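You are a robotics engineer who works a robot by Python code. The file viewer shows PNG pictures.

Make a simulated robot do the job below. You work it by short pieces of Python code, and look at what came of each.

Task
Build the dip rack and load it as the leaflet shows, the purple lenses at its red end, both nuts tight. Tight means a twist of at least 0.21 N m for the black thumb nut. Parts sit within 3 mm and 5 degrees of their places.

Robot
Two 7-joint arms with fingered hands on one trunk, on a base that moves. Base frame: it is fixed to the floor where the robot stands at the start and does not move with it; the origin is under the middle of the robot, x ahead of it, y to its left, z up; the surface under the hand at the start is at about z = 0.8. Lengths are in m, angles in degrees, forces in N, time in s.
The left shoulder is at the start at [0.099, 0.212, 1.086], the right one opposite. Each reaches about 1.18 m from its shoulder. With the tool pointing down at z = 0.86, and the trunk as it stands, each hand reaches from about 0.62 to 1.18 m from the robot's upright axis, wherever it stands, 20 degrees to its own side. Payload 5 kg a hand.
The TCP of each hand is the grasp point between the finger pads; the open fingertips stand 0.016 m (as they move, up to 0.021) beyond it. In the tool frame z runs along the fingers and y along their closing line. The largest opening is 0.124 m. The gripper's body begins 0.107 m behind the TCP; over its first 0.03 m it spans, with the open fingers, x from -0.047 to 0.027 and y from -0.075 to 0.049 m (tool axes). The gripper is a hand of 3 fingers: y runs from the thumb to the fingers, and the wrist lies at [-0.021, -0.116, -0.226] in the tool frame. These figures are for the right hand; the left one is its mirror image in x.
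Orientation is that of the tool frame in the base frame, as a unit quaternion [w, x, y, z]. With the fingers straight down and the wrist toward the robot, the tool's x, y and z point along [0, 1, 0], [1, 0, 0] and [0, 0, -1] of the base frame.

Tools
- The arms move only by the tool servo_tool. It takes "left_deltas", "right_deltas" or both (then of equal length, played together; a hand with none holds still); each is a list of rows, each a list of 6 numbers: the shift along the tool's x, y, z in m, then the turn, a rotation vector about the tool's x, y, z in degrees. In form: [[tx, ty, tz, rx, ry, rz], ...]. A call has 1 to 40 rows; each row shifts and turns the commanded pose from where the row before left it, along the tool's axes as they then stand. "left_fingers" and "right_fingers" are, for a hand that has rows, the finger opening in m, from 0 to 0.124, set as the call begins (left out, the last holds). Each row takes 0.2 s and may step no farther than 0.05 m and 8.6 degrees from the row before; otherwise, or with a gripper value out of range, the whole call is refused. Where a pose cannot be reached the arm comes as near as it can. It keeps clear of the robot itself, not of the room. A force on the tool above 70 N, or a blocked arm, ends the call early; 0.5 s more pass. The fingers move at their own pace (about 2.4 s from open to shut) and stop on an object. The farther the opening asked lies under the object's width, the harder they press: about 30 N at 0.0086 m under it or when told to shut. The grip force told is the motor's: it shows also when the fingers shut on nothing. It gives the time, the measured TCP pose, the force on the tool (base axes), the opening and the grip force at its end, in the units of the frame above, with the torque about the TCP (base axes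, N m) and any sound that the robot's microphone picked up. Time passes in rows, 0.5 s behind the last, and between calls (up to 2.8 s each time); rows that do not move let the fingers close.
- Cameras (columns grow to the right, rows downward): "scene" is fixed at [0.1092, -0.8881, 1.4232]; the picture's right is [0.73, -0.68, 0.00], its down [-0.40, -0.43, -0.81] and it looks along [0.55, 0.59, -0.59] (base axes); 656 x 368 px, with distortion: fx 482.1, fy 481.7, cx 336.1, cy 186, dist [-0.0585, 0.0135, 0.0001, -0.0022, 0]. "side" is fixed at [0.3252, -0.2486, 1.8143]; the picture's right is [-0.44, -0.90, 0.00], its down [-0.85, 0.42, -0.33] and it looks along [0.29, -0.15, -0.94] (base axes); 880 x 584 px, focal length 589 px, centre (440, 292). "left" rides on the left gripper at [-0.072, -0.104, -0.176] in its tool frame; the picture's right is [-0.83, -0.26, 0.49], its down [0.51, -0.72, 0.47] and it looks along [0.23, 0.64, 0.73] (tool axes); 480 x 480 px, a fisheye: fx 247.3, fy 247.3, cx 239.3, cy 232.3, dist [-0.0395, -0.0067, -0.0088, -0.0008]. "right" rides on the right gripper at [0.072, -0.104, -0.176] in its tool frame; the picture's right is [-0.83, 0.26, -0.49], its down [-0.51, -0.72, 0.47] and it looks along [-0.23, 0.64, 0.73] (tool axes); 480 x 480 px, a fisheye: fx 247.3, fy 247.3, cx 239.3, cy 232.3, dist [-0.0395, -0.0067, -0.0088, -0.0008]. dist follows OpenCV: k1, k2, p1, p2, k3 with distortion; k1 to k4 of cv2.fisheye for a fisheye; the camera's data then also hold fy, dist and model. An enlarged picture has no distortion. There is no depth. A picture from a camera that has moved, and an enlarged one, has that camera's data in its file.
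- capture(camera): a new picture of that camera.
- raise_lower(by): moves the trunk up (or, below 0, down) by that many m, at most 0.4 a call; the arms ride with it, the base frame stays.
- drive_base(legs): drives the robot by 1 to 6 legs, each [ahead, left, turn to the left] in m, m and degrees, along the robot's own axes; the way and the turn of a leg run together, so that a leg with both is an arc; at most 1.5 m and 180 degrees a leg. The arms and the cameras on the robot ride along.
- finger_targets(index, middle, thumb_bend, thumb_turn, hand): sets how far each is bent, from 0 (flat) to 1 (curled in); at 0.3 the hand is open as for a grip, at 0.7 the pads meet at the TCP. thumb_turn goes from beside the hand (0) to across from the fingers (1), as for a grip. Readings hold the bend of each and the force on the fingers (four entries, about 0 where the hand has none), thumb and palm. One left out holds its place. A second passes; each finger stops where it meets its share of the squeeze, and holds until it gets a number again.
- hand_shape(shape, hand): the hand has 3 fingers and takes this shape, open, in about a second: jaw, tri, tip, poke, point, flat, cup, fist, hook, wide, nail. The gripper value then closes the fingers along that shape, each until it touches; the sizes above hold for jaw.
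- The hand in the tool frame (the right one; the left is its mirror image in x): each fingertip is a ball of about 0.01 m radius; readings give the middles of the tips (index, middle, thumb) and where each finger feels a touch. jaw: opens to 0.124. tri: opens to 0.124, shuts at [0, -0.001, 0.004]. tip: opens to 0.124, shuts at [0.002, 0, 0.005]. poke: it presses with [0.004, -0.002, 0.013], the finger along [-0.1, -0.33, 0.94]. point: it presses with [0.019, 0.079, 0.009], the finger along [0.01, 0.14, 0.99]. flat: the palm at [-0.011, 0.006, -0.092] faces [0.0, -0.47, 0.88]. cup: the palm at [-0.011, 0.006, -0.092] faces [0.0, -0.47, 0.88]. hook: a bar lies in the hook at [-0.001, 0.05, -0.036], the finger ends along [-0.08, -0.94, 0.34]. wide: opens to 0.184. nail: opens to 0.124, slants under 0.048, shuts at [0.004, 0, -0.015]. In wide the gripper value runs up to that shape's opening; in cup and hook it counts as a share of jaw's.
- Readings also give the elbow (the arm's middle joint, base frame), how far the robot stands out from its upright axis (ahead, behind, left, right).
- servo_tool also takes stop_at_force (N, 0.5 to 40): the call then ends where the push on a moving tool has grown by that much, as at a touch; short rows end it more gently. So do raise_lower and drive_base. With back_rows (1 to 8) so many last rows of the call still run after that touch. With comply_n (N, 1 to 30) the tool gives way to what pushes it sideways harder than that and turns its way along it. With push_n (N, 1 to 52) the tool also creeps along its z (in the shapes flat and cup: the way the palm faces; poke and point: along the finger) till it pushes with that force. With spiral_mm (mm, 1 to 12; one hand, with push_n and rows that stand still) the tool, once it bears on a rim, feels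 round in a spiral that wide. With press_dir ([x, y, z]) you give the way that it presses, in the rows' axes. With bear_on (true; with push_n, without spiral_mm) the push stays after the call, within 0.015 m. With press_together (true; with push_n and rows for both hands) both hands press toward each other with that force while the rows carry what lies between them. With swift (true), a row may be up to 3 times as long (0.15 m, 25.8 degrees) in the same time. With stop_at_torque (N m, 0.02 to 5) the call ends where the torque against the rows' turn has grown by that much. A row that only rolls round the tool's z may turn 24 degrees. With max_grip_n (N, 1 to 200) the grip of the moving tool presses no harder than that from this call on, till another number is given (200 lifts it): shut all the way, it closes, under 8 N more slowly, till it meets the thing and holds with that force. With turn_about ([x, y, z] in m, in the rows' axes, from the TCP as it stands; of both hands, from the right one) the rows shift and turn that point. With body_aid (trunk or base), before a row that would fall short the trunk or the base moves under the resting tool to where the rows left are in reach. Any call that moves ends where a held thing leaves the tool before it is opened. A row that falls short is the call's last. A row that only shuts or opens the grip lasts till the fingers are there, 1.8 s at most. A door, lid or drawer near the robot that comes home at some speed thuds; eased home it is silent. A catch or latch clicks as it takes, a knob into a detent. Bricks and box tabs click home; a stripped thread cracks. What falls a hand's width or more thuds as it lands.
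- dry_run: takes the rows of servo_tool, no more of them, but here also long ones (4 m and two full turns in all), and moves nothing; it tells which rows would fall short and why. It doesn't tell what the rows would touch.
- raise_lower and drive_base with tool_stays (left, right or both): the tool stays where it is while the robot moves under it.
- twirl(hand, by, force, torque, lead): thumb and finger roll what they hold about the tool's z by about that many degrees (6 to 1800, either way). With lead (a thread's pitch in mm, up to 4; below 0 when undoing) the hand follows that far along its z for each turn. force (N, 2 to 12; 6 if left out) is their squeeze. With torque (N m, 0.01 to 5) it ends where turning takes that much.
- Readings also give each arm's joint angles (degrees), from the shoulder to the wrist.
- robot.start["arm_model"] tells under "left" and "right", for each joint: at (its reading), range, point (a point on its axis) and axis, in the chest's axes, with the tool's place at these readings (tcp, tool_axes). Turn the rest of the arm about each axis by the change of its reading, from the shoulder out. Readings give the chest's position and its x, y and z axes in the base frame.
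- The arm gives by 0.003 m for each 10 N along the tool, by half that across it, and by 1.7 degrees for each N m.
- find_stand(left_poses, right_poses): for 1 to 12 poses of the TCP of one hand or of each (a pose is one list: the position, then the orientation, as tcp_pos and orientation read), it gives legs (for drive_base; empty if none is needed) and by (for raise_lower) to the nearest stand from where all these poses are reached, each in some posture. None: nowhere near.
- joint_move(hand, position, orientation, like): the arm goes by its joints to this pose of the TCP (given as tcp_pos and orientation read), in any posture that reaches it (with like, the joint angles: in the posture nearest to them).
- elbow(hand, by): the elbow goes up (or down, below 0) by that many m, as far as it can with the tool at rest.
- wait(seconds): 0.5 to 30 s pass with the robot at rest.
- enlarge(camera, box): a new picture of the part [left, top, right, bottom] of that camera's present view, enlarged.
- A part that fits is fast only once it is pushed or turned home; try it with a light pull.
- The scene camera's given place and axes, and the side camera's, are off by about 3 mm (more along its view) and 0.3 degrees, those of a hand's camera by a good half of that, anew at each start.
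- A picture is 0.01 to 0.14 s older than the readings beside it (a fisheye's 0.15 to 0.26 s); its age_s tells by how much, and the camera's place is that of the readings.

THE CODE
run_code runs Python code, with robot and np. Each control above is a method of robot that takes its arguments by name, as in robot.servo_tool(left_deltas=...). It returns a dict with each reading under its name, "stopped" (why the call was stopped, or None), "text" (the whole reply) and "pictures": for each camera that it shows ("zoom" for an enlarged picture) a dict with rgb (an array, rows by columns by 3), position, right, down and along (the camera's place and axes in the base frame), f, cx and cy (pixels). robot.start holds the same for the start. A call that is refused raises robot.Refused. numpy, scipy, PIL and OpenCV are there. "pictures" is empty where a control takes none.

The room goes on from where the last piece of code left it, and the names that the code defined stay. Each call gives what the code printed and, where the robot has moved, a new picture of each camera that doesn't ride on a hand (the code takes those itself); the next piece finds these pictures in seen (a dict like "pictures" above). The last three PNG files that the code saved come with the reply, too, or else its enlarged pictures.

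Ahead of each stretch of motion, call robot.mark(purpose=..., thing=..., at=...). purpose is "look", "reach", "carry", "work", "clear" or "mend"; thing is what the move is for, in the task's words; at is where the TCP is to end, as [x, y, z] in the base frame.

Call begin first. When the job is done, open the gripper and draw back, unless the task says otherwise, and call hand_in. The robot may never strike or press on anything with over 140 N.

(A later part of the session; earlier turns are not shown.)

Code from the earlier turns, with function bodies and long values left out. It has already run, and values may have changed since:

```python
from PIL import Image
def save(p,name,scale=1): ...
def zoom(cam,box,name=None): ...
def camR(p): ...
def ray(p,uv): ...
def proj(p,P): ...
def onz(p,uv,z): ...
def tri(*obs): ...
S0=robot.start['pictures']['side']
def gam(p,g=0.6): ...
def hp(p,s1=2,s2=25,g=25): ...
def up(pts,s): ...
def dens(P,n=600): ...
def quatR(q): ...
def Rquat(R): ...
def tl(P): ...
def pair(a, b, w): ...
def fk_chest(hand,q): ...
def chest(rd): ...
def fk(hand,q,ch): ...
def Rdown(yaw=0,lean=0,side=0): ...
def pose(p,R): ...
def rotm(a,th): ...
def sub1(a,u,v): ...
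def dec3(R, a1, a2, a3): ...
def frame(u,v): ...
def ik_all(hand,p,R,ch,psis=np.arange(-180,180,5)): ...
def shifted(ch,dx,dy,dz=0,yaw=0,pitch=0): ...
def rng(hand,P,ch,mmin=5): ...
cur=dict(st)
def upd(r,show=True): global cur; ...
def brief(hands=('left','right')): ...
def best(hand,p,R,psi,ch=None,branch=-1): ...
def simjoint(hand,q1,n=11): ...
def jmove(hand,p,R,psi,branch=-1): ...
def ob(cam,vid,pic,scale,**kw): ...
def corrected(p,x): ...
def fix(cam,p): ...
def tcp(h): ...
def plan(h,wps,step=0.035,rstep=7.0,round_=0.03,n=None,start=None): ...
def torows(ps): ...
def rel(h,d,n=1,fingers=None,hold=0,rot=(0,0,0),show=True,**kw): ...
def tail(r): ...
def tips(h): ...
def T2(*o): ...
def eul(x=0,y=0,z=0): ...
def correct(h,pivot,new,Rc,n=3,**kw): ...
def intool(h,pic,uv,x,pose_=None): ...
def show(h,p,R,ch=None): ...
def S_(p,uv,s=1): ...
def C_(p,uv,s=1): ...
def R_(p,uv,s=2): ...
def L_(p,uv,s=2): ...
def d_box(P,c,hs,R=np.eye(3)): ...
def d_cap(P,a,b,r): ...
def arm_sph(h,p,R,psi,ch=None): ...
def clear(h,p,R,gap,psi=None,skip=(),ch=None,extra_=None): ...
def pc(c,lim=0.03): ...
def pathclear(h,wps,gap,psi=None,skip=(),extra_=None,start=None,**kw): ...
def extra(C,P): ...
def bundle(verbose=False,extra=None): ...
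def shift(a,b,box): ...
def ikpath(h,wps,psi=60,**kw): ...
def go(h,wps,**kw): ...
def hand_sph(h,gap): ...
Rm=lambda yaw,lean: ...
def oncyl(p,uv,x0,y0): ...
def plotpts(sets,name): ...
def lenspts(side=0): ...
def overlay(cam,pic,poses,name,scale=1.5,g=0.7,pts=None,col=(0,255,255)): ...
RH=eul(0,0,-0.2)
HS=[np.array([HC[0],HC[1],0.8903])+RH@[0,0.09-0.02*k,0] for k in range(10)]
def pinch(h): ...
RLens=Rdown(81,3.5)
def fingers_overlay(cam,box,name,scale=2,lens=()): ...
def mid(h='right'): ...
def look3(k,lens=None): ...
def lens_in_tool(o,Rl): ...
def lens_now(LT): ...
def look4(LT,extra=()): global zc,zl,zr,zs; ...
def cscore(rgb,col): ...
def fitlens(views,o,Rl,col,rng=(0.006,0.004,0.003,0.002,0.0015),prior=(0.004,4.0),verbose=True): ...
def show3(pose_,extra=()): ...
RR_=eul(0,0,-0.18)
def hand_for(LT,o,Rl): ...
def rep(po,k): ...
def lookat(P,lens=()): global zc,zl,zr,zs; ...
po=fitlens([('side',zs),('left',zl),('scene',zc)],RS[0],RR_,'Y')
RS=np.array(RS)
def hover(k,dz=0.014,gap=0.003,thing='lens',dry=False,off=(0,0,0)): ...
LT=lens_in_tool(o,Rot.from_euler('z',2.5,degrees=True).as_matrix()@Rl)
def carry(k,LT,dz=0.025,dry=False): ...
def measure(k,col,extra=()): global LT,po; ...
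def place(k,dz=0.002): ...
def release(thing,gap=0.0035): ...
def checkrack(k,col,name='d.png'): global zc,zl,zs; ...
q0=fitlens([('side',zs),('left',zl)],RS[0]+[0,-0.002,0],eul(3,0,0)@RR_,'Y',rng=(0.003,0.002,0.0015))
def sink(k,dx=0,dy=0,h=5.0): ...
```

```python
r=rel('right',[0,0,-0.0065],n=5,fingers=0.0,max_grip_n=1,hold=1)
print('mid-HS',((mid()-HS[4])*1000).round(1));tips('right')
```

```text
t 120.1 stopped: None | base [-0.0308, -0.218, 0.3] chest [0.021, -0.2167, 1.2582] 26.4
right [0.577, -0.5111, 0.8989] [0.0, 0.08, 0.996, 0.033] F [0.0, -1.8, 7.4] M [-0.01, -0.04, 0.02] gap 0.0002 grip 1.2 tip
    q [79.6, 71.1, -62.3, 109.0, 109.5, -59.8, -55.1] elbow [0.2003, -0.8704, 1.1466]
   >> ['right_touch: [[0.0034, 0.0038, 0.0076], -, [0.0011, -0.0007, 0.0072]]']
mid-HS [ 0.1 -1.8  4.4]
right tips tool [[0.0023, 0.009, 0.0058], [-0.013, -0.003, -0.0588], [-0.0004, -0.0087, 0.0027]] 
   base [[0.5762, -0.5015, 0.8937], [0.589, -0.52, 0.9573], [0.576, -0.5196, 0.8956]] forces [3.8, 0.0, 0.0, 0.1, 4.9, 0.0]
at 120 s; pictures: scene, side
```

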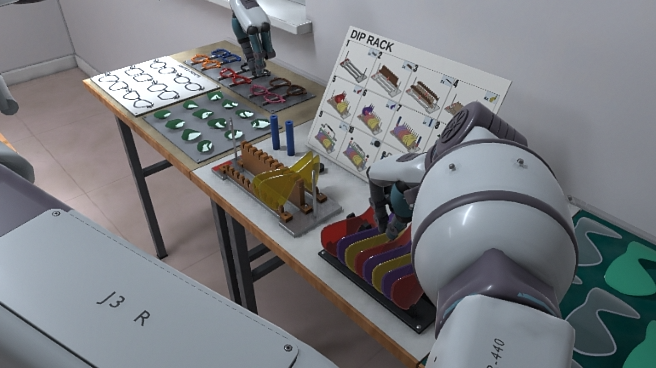

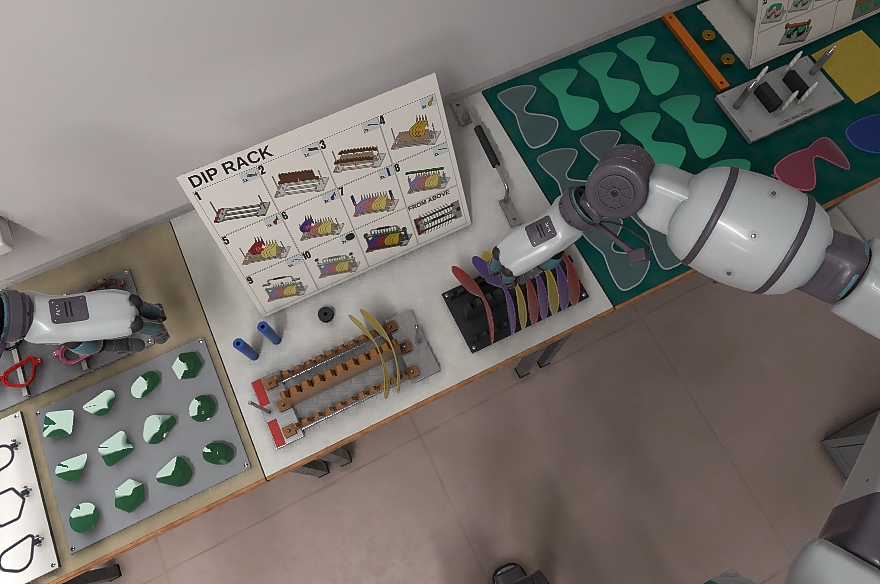

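```python
r=rel('right',[0,0,-0.001],n=1,hold=1)
print('mid-HS',((mid()-HS[4])*1000).round(1))
def liftout(k,thing,extra=()):
    global LT
    robot.mark(purpose='carry',thing=thing,at=(RS[k]+[0,0,0.008]).tolist())
    p,R=tcp('right')
    rows=[[0.]*6]*3+torows([(p+[0,0,z],R) for z in(0,0.003,0.008,0.016,0.028)])
    r=robot.servo_tool(right_deltas=rows,right_fingers=0.0,max_grip_n=10);upd(r,False);brief(['right']);tail(r);tips('right')
    p,R=tcp('right');LT=(np.array([0.0018,-0.0005,0.006]),RLens.T@eul(0,0,2.0)@RH)
liftout(2,'yellow lens')
look4(LT,[(HS[j],RH) for j in(3,5)])
```

```text
t 120.9 stopped: None | base [-0.0308, -0.2179, 0.3] chest [0.0211, -0.2166, 1.2581] 26.4
right [0.5773, -0.5093, 0.8964] [0.0, 0.08, 0.996, 0.033] F [-1.1, 0.1, 6.7] M [0.01, 0.05, 0.0] gap 0.0002 grip 0.9 tip
    q [79.5, 71.0, -62.3, 108.8, 109.5, -59.8, -55.2] elbow [0.1978, -0.8707, 1.1499]
   >> ['right_touch: [[0.0016, 0.0021, 0.0062], -, [0.0008, -0.0012, 0.0062]]']
mid-HS [0.4 0.  1.9]
t 122.6 stopped: None | base [-0.0308, -0.2179, 0.3] chest [0.0216, -0.2164, 1.2569] 26.5
right [0.5774, -0.5109, 0.9215] [0.0, 0.08, 0.996, 0.032] F [0.3, 0.2, 0.6] M [0.0, -0.03, 0.0] gap 0.0002 grip 10.1 tip
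    q [80.8, 71.5, -60.9, 109.8, 110.0, -61.7, -53.5] elbow [0.1992, -0.8728, 1.1578]
   >> ['right_touch: [[0.0017, 0.0009, 0.0054], -, [0.0008, -0.0004, 0.0059]]']
right tips tool [[0.0044, 0.0075, 0.0058], [-0.0128, -0.0035, -0.0707], [-0.0001, -0.0074, 0.0041]] 
   base [[0.5743, -0.5024, 0.9162], [0.5891, -0.5209, 0.9918], [0.5763, -0.5179, 0.9169]] forces [9.5, 0.0, 0.1, 0.0, 9.3, 0.0]
at 123 s; pictures: scene, side, a.png, b.png, c.png
```

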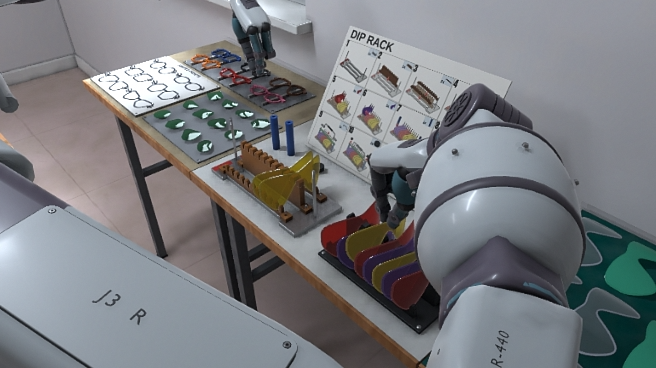

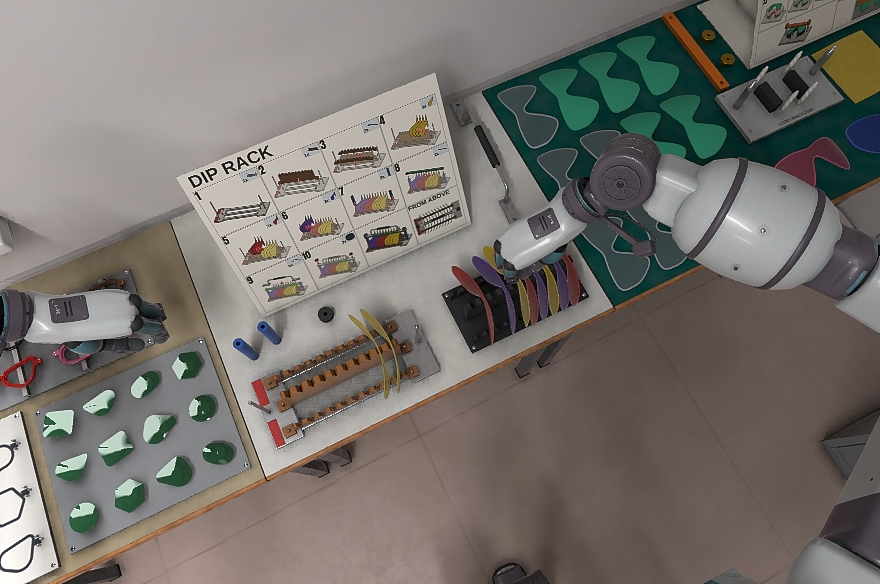

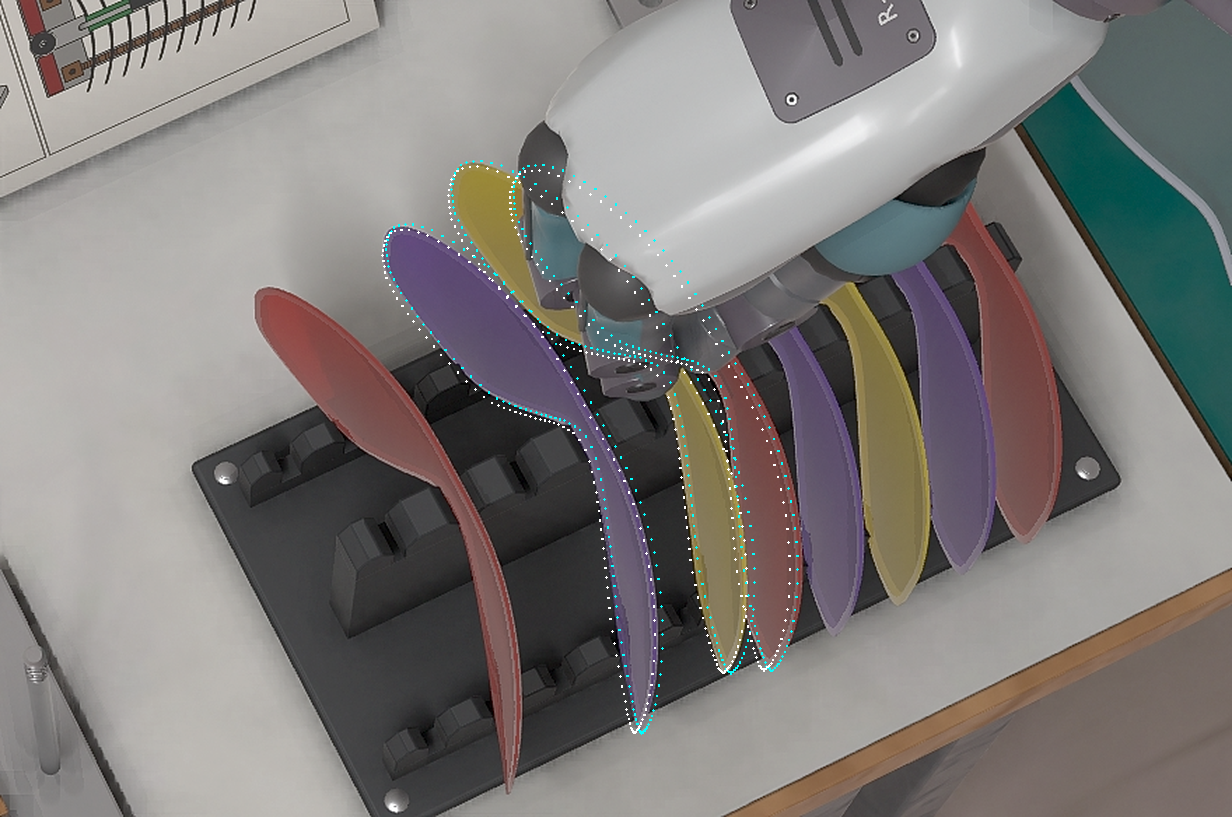

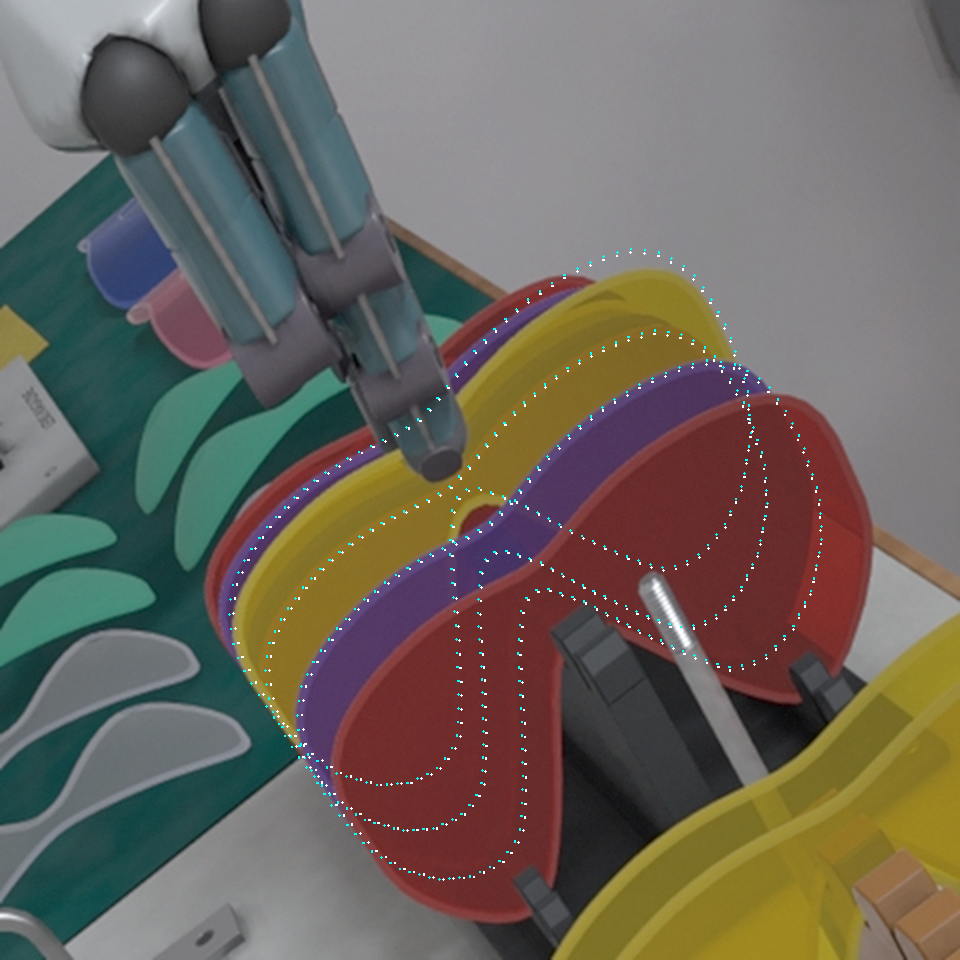

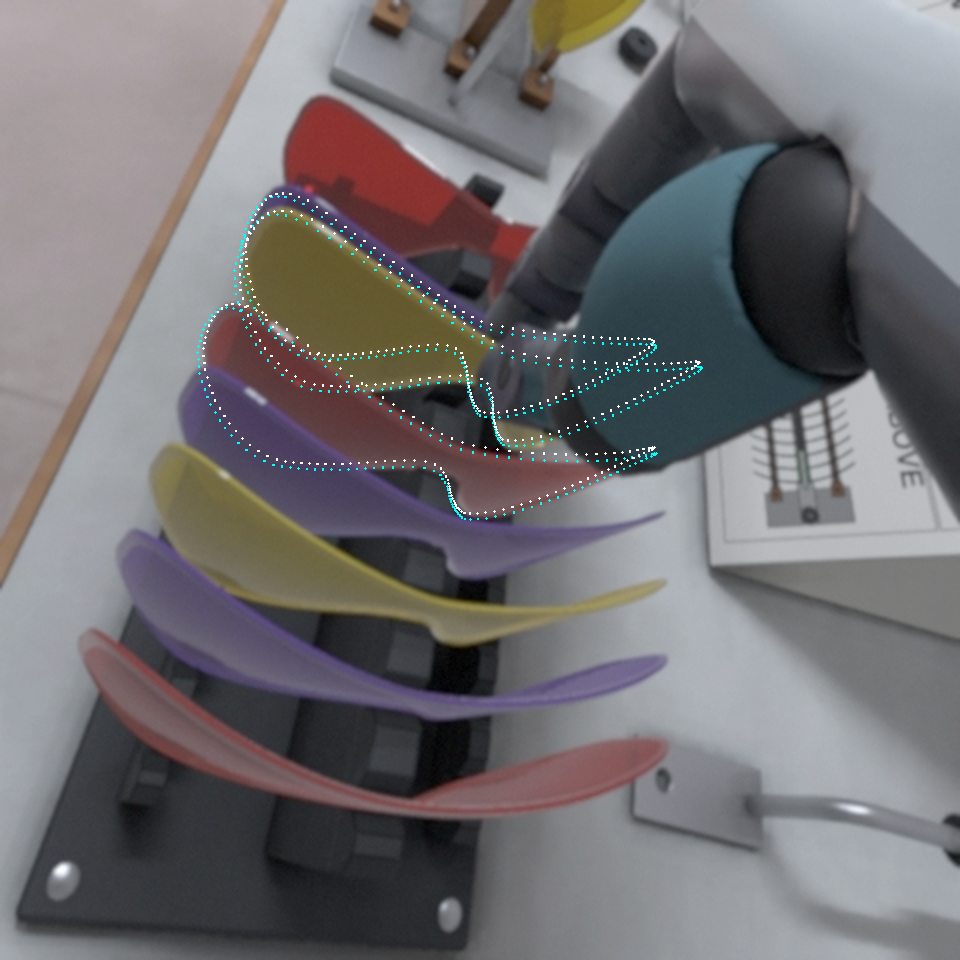

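```python
carry(2,LT);tips('right')
measure(2,'Y')
```

```text
t 126.5 stopped: None | base [-0.0308, -0.218, 0.3] chest [0.0226, -0.2169, 1.2579] 26.3
right [0.5729, -0.2358, 0.9284] [0.0, 0.093, 0.995, 0.032] F [-0.2, 0.0, -1.0] M [0.02, -0.02, -0.02] gap 0.0002 grip 10.5 tip
    q [88.3, 46.6, -69.1, 116.8, 83.5, -58.9, -15.7] elbow [0.3595, -0.7525, 1.0954]
   >> ['left_mean force: [0.2, -0.22, 0.0]', 'right_mean force: [0.29, -0.15, -0.25]', 'right_touch: [[0.0023, 0.001, 0.0059], -, [0.0015, -0.0007, 0.006]]']
right tips tool [[0.0044, 0.0075, 0.0058], [-0.0128, -0.0035, -0.0707], [-0.0001, -0.0074, 0.0041]] 
   base [[0.57, -0.2273, 0.9231], [0.5844, -0.2461, 0.9987], [0.5717, -0.2428, 0.9238]] forces [9.6, 0.1, 0.1, 0.0, 9.0, 0.1]
fit n [ 82 131  82 134] med mm [0.4, 0.49, 0.68, 0.77] shift [-0.3  1.1 -0.1] rot [-0.3 -0.3 -0.2]
vs slot 2 mm [-1.6  0.5 26.1] rot [-0.1  0.   0.2]
LT [2.3 0.5 6.2]
at 127 s; pictures: scene, side, a.png, b.png, c.png
```

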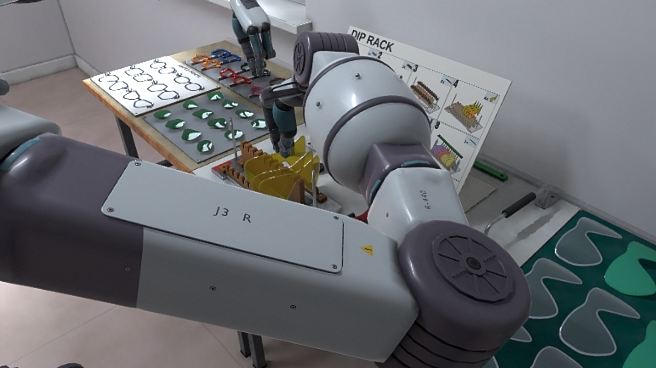

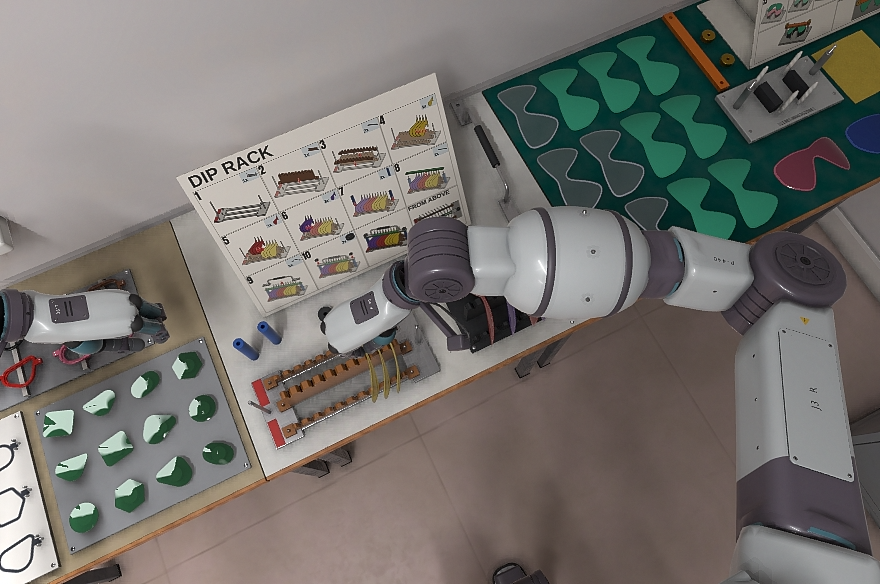

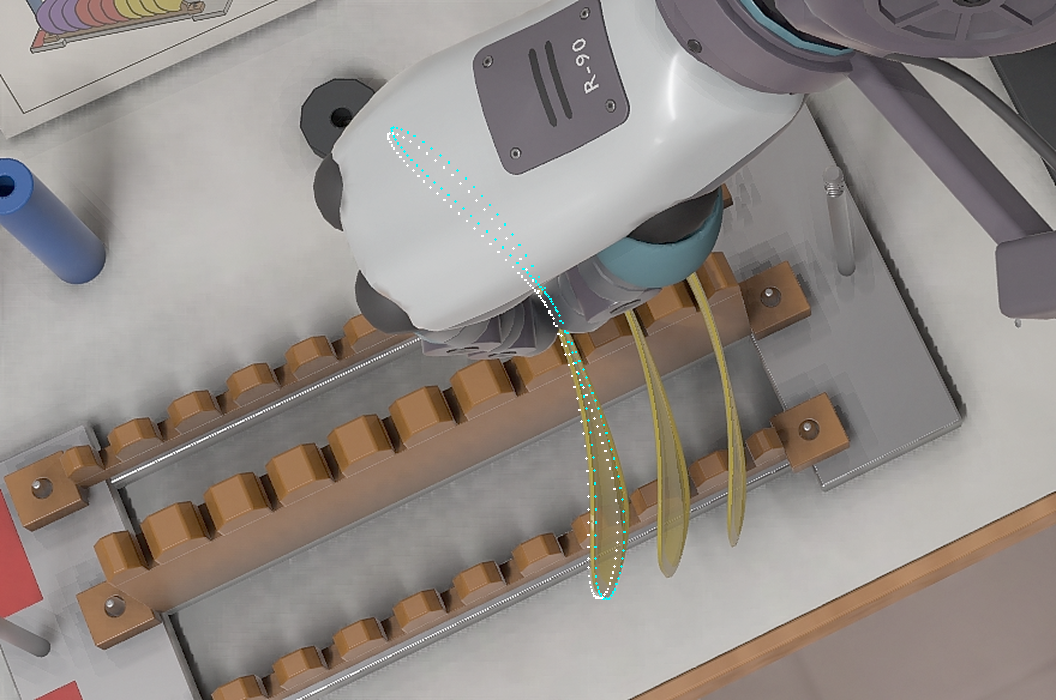

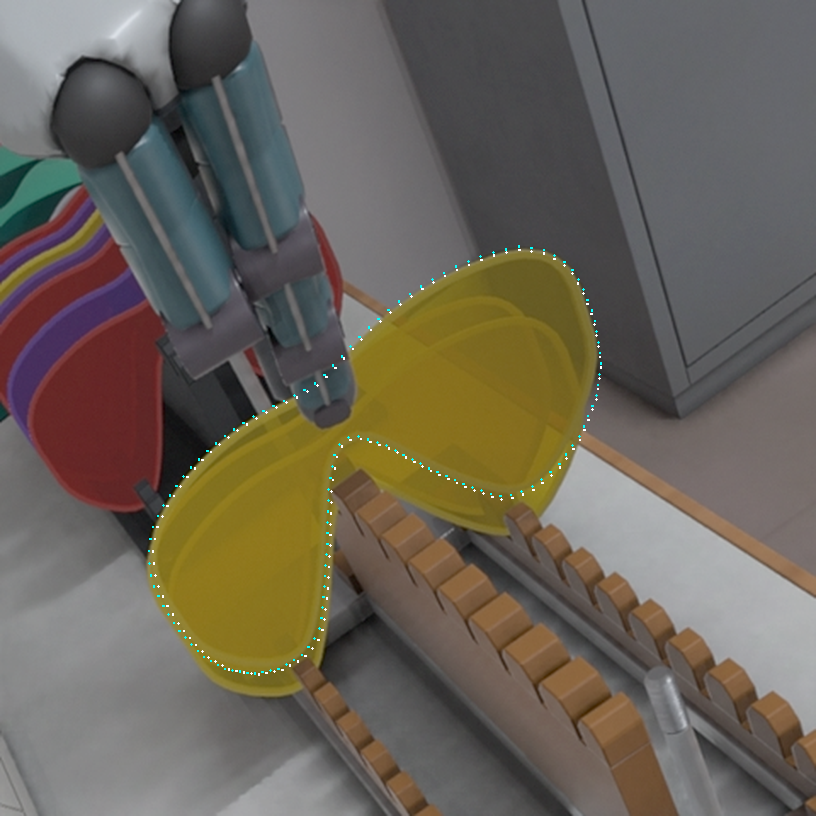

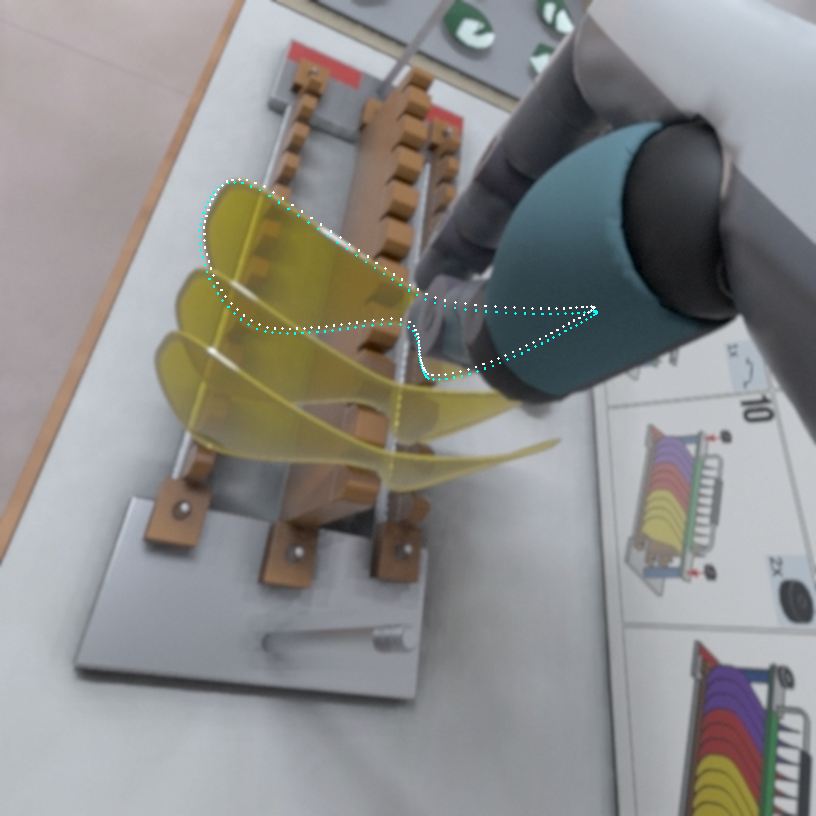

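```python
def setdown(k,col,thing):
    r=place(k);measure(k,col)
    e=(po[0]-RS[k])*1000
    assert abs(e[0])<2.5 and abs(e[1])<2.5 and e[2]<4.5, e
    release(thing)
setdown(2,'Y','yellow lens')
hover(7,thing='yellow lens',gap=None,dz=0.015,off=(-0.001,0,0))
print('mid-HS',((mid()-HS[7])*1000).round(1));tips('right')
q=checkrack(2,'Y')
look3(7,[(HS[j],RH) for j in(6,7,8)])
Image.open('d.png').save('a.png')
```

```text
t 128.3 stopped: None | base [-0.0308, -0.218, 0.3] chest [0.0209, -0.2171, 1.259] 26.3
right [0.5725, -0.2352, 0.9034] [0.0, 0.093, 0.995, 0.032] F [0.0, 0.2, -0.9] M [0.01, 0.02, 0.0] gap 0.0002 grip 10.0 tip
    q [86.9, 46.4, -70.6, 115.7, 82.3, -57.0, -17.0] elbow [0.3566, -0.754, 1.0843]
   >> ['left_mean force: [-0.41, 0.07, -0.23]', 'right_mean force: [-0.25, -0.08, -0.67]', 'right_touch: [[0.0014, 0.0009, 0.0068], -, [0.0026, -0.0004, 0.0062]]']
fit n [ 84 129  62 104] med mm [0.31, 0.47, 0.62, 0.71] shift [ 1.8 -1.   0.3] rot [-1.1  0.  -1.1]
vs slot 2 mm [-0.2  0.1  1.4] rot [-1.2  0.1 -1. ]
LT [ 0.3 -0.1  5.8]
t 130.5 stopped: None | base [-0.0308, -0.2179, 0.3] chest [0.0209, -0.217, 1.2589] 26.3
right [0.5734, -0.2342, 0.9242] [0.0, 0.093, 0.995, 0.031] F [-0.1, -0.6, -0.3] M [0.0, 0.03, 0.02] gap 0.0024 grip 0.0 tip
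    q [88.1, 46.5, -69.7, 116.5, 83.4, -58.4, -16.1] elbow [0.3574, -0.7495, 1.0945]
finger forces [0.0, 0.0, 0.0, 0.0, 0.1, 0.1]
t 134.2 stopped: None | base [-0.0309, -0.218, 0.3] chest [0.0205, -0.2171, 1.2595] 26.2
right [0.574, -0.5703, 0.9088] [0.003, 0.08, 0.996, 0.033] F [0.7, 0.1, -0.3] M [-0.02, 0.04, -0.02] gap 0.0024 grip 0.1 tip
    q [78.0, 75.2, -60.3, 105.8, 114.7, -62.3, -62.6] elbow [0.1709, -0.8823, 1.1705]
   >> ['left_mean force: [0.19, -0.14, 0.13]', 'right_mean force: [-0.17, -0.17, -0.25]']
mid-HS [-2.7 -1.  14.2]
right tips tool [[0.0026, 0.0122, 0.0061], [-0.0139, -0.0042, -0.0572], [0.0003, -0.0123, 0.0036]] 
   base [[0.5734, -0.5575, 0.9035], [0.5864, -0.5804, 0.9656], [0.5718, -0.5821, 0.9044]] forces [0.0, 0.0, 0.0, 0.0, 0.0, 0.1]
fit n [178 125] med mm [0.22, 0.42] shift [-0.1 -0.   0.6] rot [-1.6  0.3 -0.2]
vs slot 2 mm [-0.1  1.   0.6] rot [-1.6  0.3 -0.2]
at 134 s; pictures: scene, side, b.png, c.png, a.png
```

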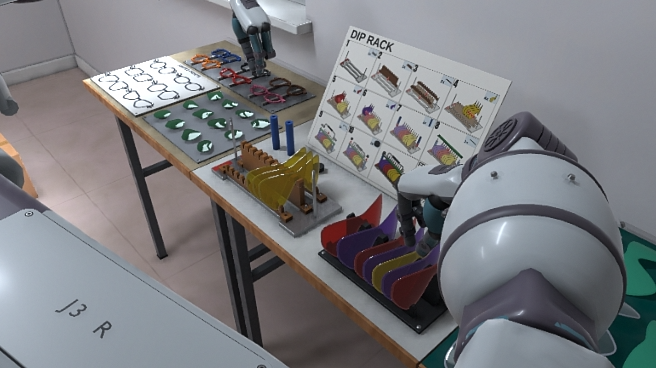

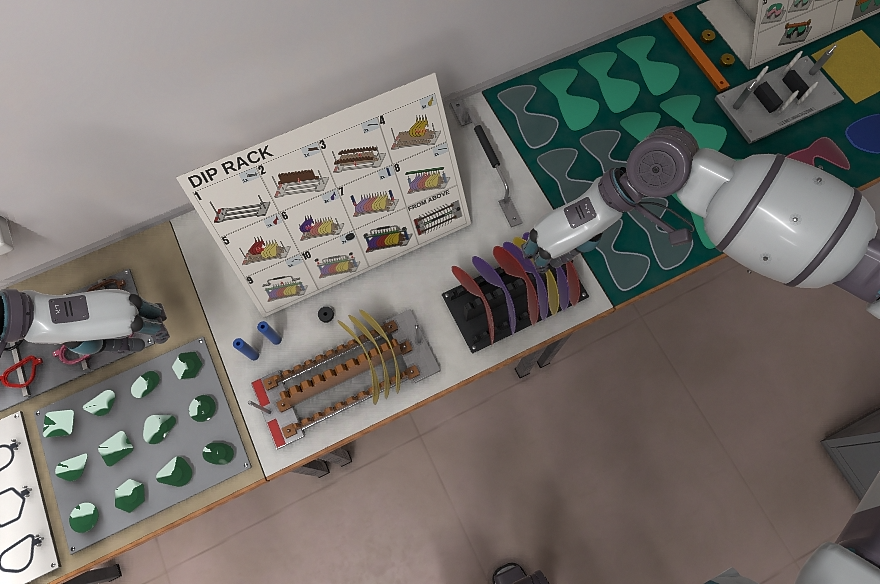

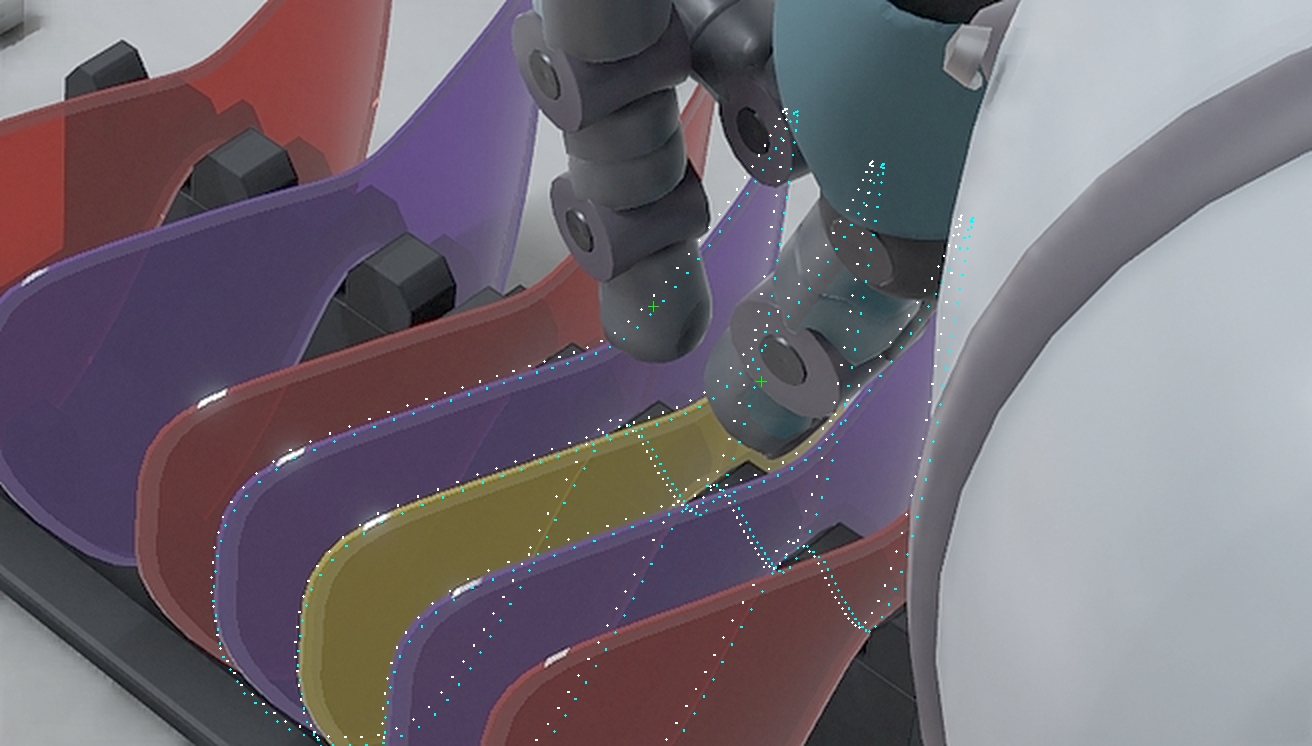

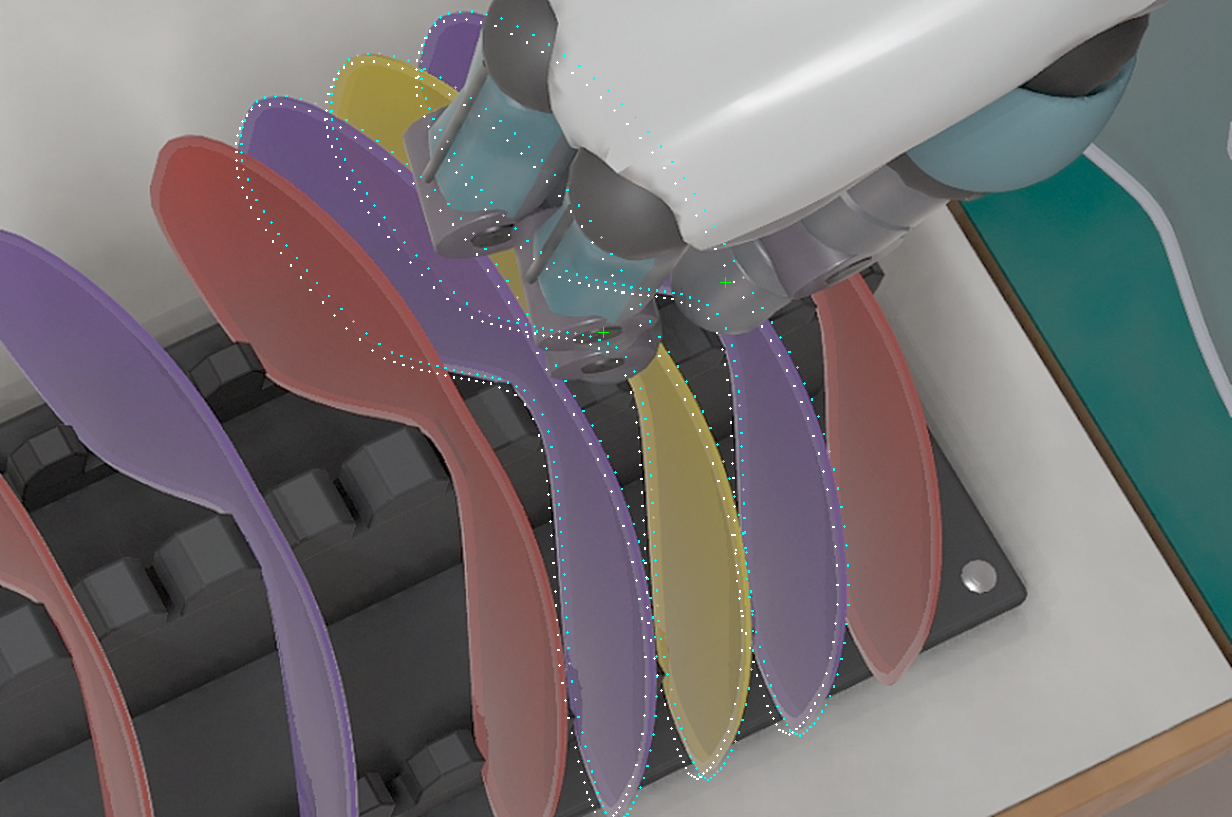

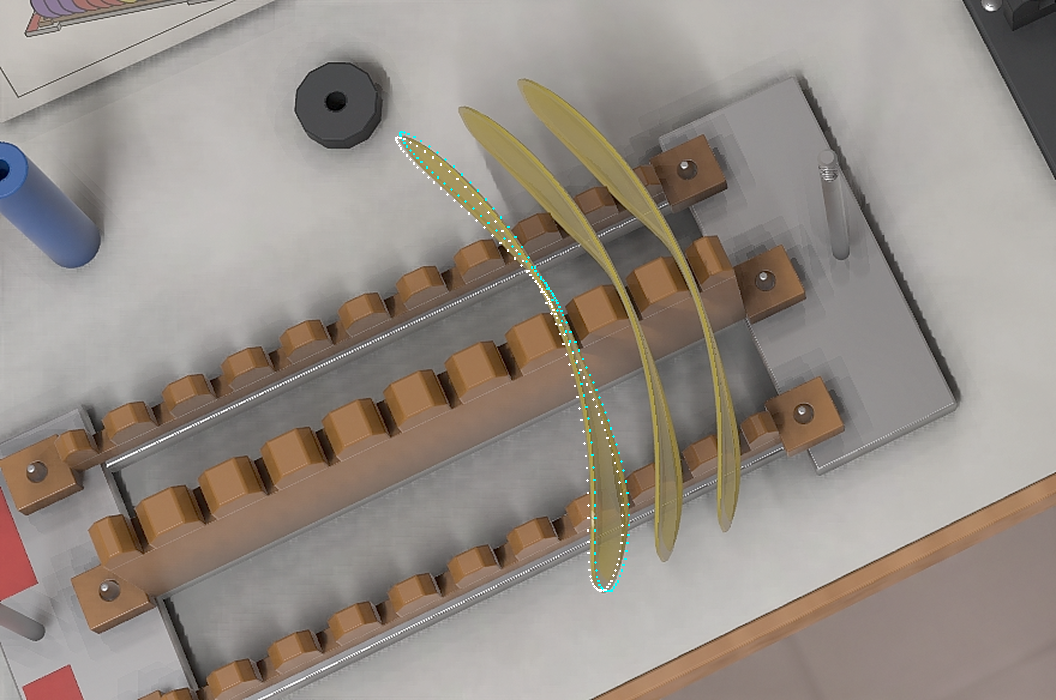

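```python
import re
def touches(h='right'):
    t=cur.get(h+'_touch');return t
def pinch_in(k,d=0.0075):
    r=rel('right',[0,0,-d],n=5,fingers=0.0,max_grip_n=1,hold=3)
    print('mid-HS',((mid()-HS[k])*1000).round(1),cur['right_finger forces'],touches())
sink(7,0.002,0.0,h=5.5)
pinch_in(7,0.0065)
print(type(touches()))
```

```text
t 135.5 stopped: None | base [-0.0308, -0.218, 0.3] chest [0.0205, -0.2171, 1.2595] 26.2
right [0.5779, -0.5693, 0.9009] [0.004, 0.08, 0.996, 0.033] F [-0.3, -0.2, 2.1] M [0.01, 0.02, 0.04] gap 0.0026 grip 0.1 tip
    q [77.5, 74.6, -60.4, 105.1, 114.3, -62.0, -63.0] elbow [0.1756, -0.8815, 1.1668]
   >> ['right_touch: [[0.0074, 0.0181, 0.011], -, [-0.0012, -0.0214, 0.0088]]']
mid-HS [1.2 0.  6.3] [1.5, 0.0, 0.1, 0.0, 1.1, 0.1]
t 137.2 stopped: None | base [-0.0308, -0.218, 0.3] chest [0.0207, -0.2168, 1.2594] 26.2
right [0.5773, -0.5698, 0.897] [0.004, 0.08, 0.996, 0.033] F [0.9, -0.3, 4.6] M [-0.01, 0.04, -0.01] gap 0.0002 grip 0.8 tip
    q [77.1, 74.5, -60.5, 105.1, 114.1, -61.7, -63.2] elbow [0.1748, -0.8801, 1.1646]
   >> ['left_mean force: [-0.33, 0.1, -0.03]', 'right_mean force: [-0.04, -0.08, 5.41]', 'right_touch: [[0.0035, 0.007, 0.0067], -, [-0.0007, -0.0092, 0.0055]]']
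mid-HS [ 0.6 -0.5  2.4] [3.2, 0.1, 0.0, 0.0, 4.9, 0.1] [[0.0035, 0.007, 0.0067], None, [-0.0007, -0.0092, 0.0055]]
<class 'list'>
at 137 s; pictures: scene, side
```

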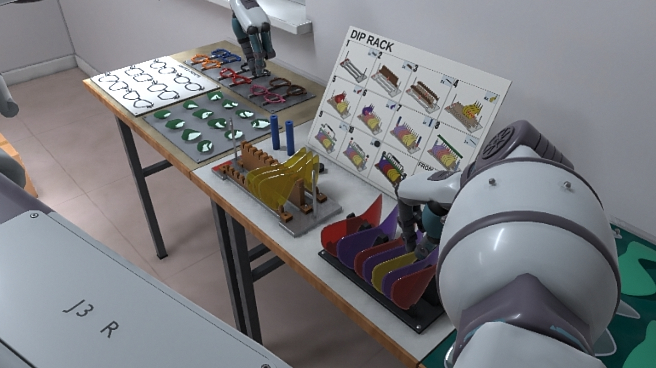

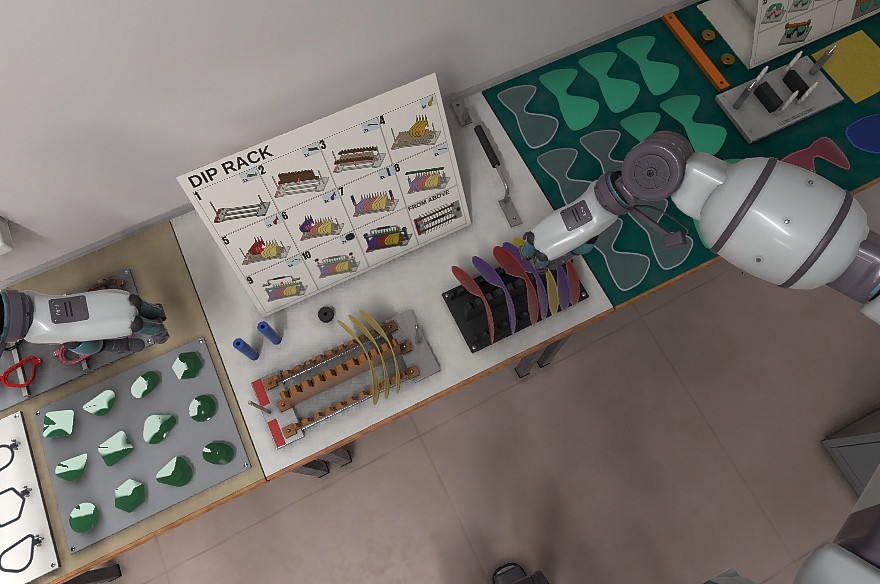

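```python
def held():
    t=touches();f=cur['right_finger forces']
    ok=t is not None and t[0] is not None and t[2] is not None and f[0]>6 and f[4]>6 and t[0][2]<0.009 and abs(t[0][1])<0.004 and abs(t[2][1])<0.004
    assert ok,(t,f)
liftout(3,'yellow lens');held()
carry(3,LT);held()
measure(3,'Y')
```

```text
t 139.1 stopped: None | base [-0.0308, -0.2179, 0.3] chest [0.0215, -0.2171, 1.2585] 26.3
right [0.5765, -0.5695, 0.9216] [0.004, 0.08, 0.996, 0.032] F [-0.6, 0.3, 0.1] M [0.02, 0.03, 0.0] gap 0.0002 grip 9.6 tip
    q [80.3, 75.4, -61.3, 106.0, 115.1, -63.1, -61.8] elbow [0.1752, -0.8821, 1.1747]
   >> ['right_touch: [[0.002, 0.0009, 0.0061], -, [0.0007, -0.001, 0.0062]]']
right tips tool [[0.003, 0.0085, 0.0044], [-0.0128, -0.0024, -0.07], [0.0007, -0.0093, 0.0026]] 
   base [[0.5749, -0.5604, 0.9177], [0.5878, -0.5783, 0.9913], [0.5744, -0.5784, 0.9184]] forces [8.8, 0.0, 0.1, 0.0, 8.5, 0.0]
t 143.5 stopped: None | base [-0.0308, -0.218, 0.3] chest [0.0213, -0.2174, 1.2589] 26.3
right [0.5757, -0.2164, 0.9253] [0.005, 0.095, 0.995, 0.03] F [-0.6, -0.3, -0.5] M [0.02, 0.02, -0.02] gap 0.0002 grip 10.6 tip
    q [89.2, 44.5, -70.9, 116.2, 81.5, -58.2, -13.8] elbow [0.3723, -0.7387, 1.0988]
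   >> ['left_mean force: [0.43, -0.21, 0.1]', 'right_mean force: [0.14, 0.25, -0.19]', 'right_touch: [[0.0011, 0.0014, 0.006], -, [0.0012, -0.0011, 0.0059]]']
fit n [ 86 110  70 119] med mm [0.63, 0.69, 0.69, 0.64] shift [ 1.   0.9 -1.3] rot [0.5 2.1 1.3]
vs slot 3 mm [ 2.5 -0.4 21.8] rot [0.5 1.9 1.3]
LT [1.  0.5 7.3]
at 144 s; pictures: scene, side, a.png, b.png, c.png
```

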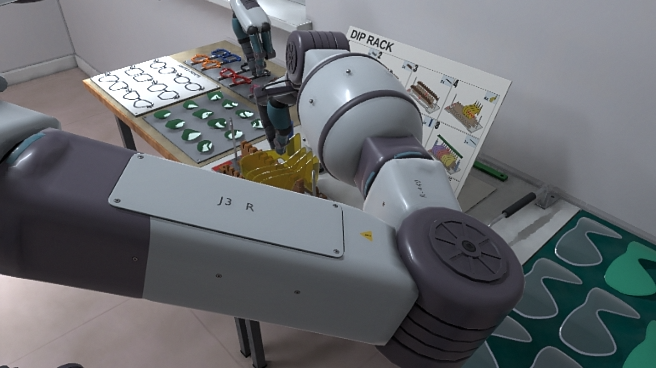

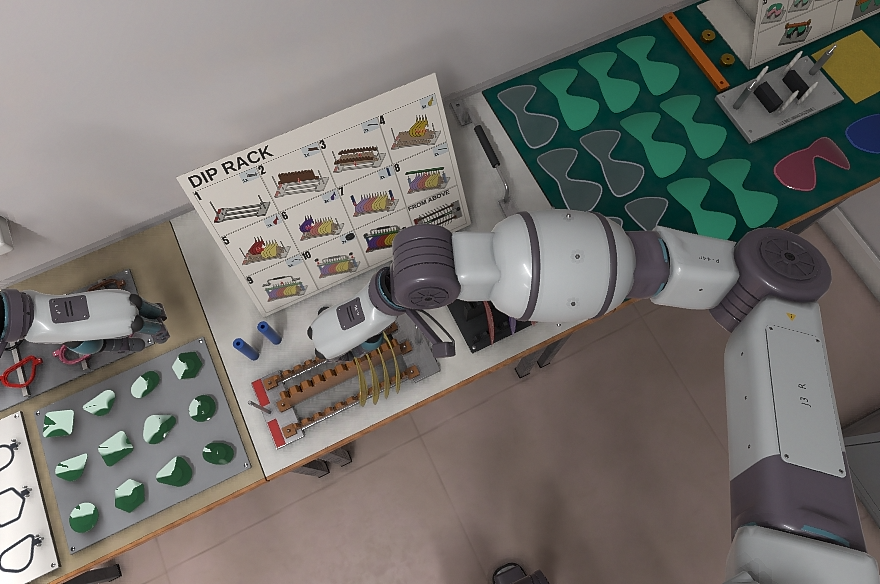

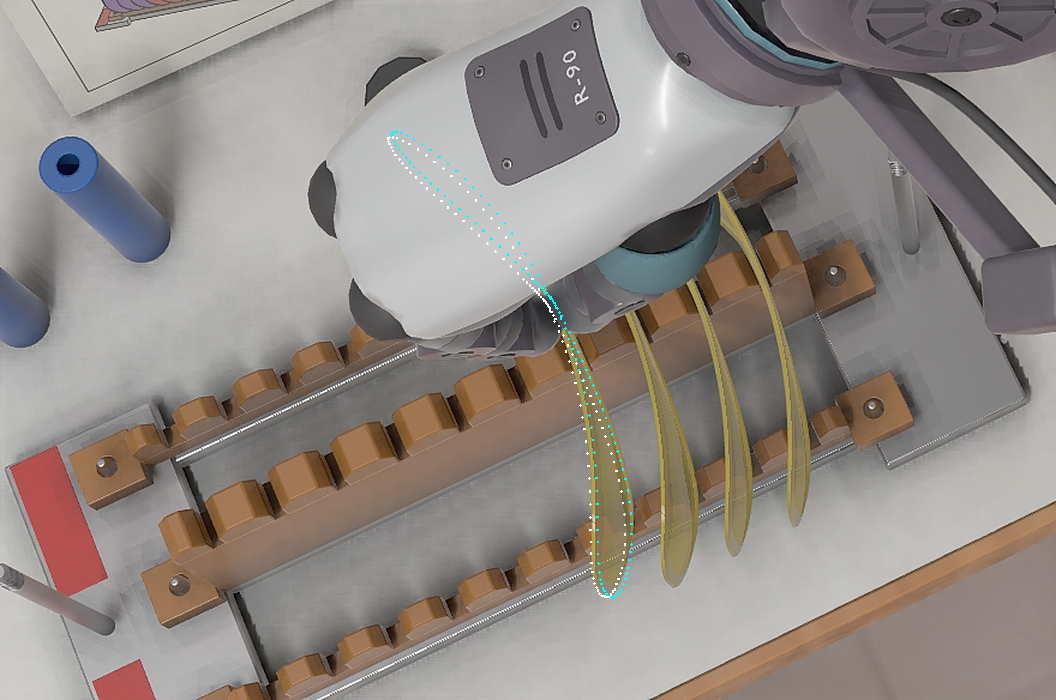

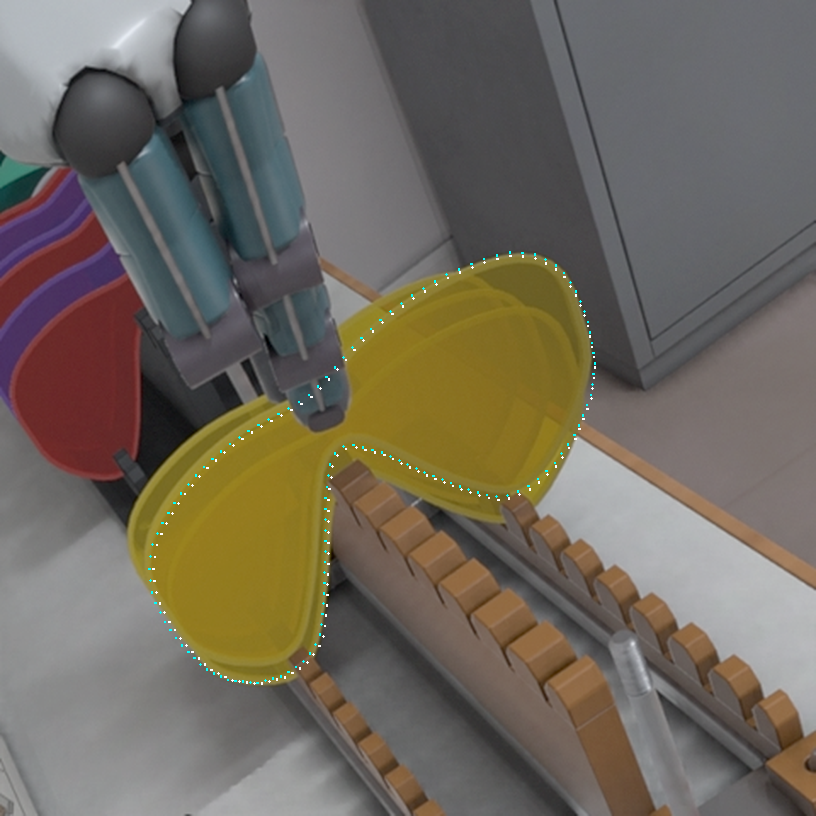

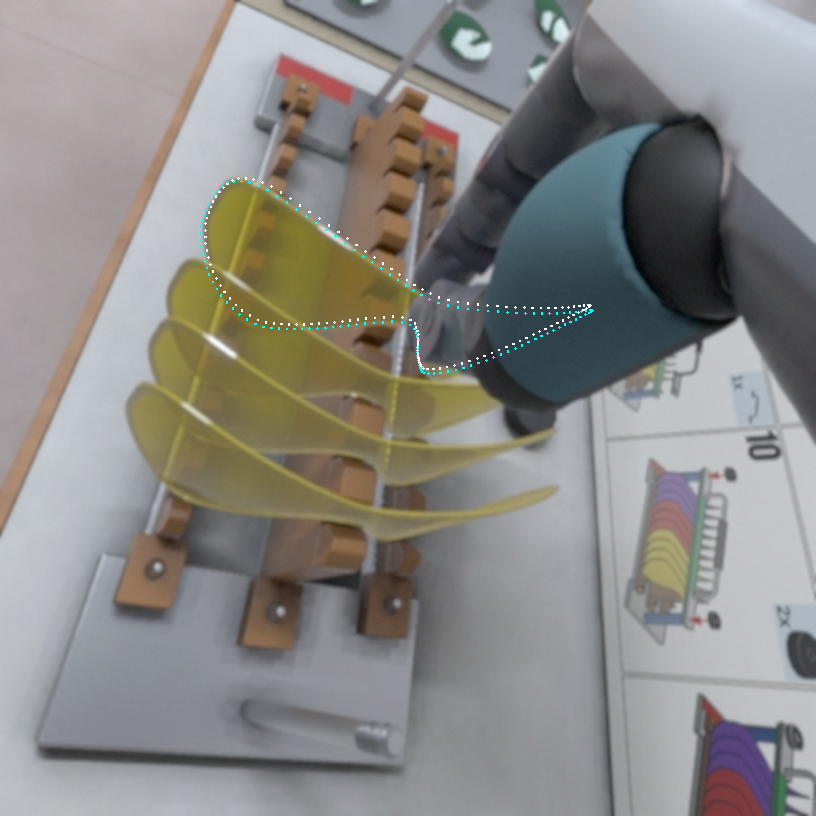

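```python
LT=(np.array([0.0018,0.0005,0.006]),RLens.T@eul(0,0,2.0)@RH)
po=fitlens([('side',zs),('left',zl),('right',zr),('scene',zc)],*lens_now(LT),'Y',rng=(0.002,0.0015,0.001),prior=(0.002,1.0));rep(po,3);show3(po)
LT=lens_in_tool(*po);print(LT[0]*1000)
```

```text
fit n [ 84 107  72 119] med mm [0.54, 0.58, 0.76, 0.63] shift [ 0.5 -0.2 -1.1] rot [0.2 2.  1.2]
vs slot 3 mm [ 2.2 -0.5 22.1] rot [0.2 1.8 1.2]
[1.2422 0.3171 7.0632]
at 144 s; pictures: a.png, b.png, c.png
```

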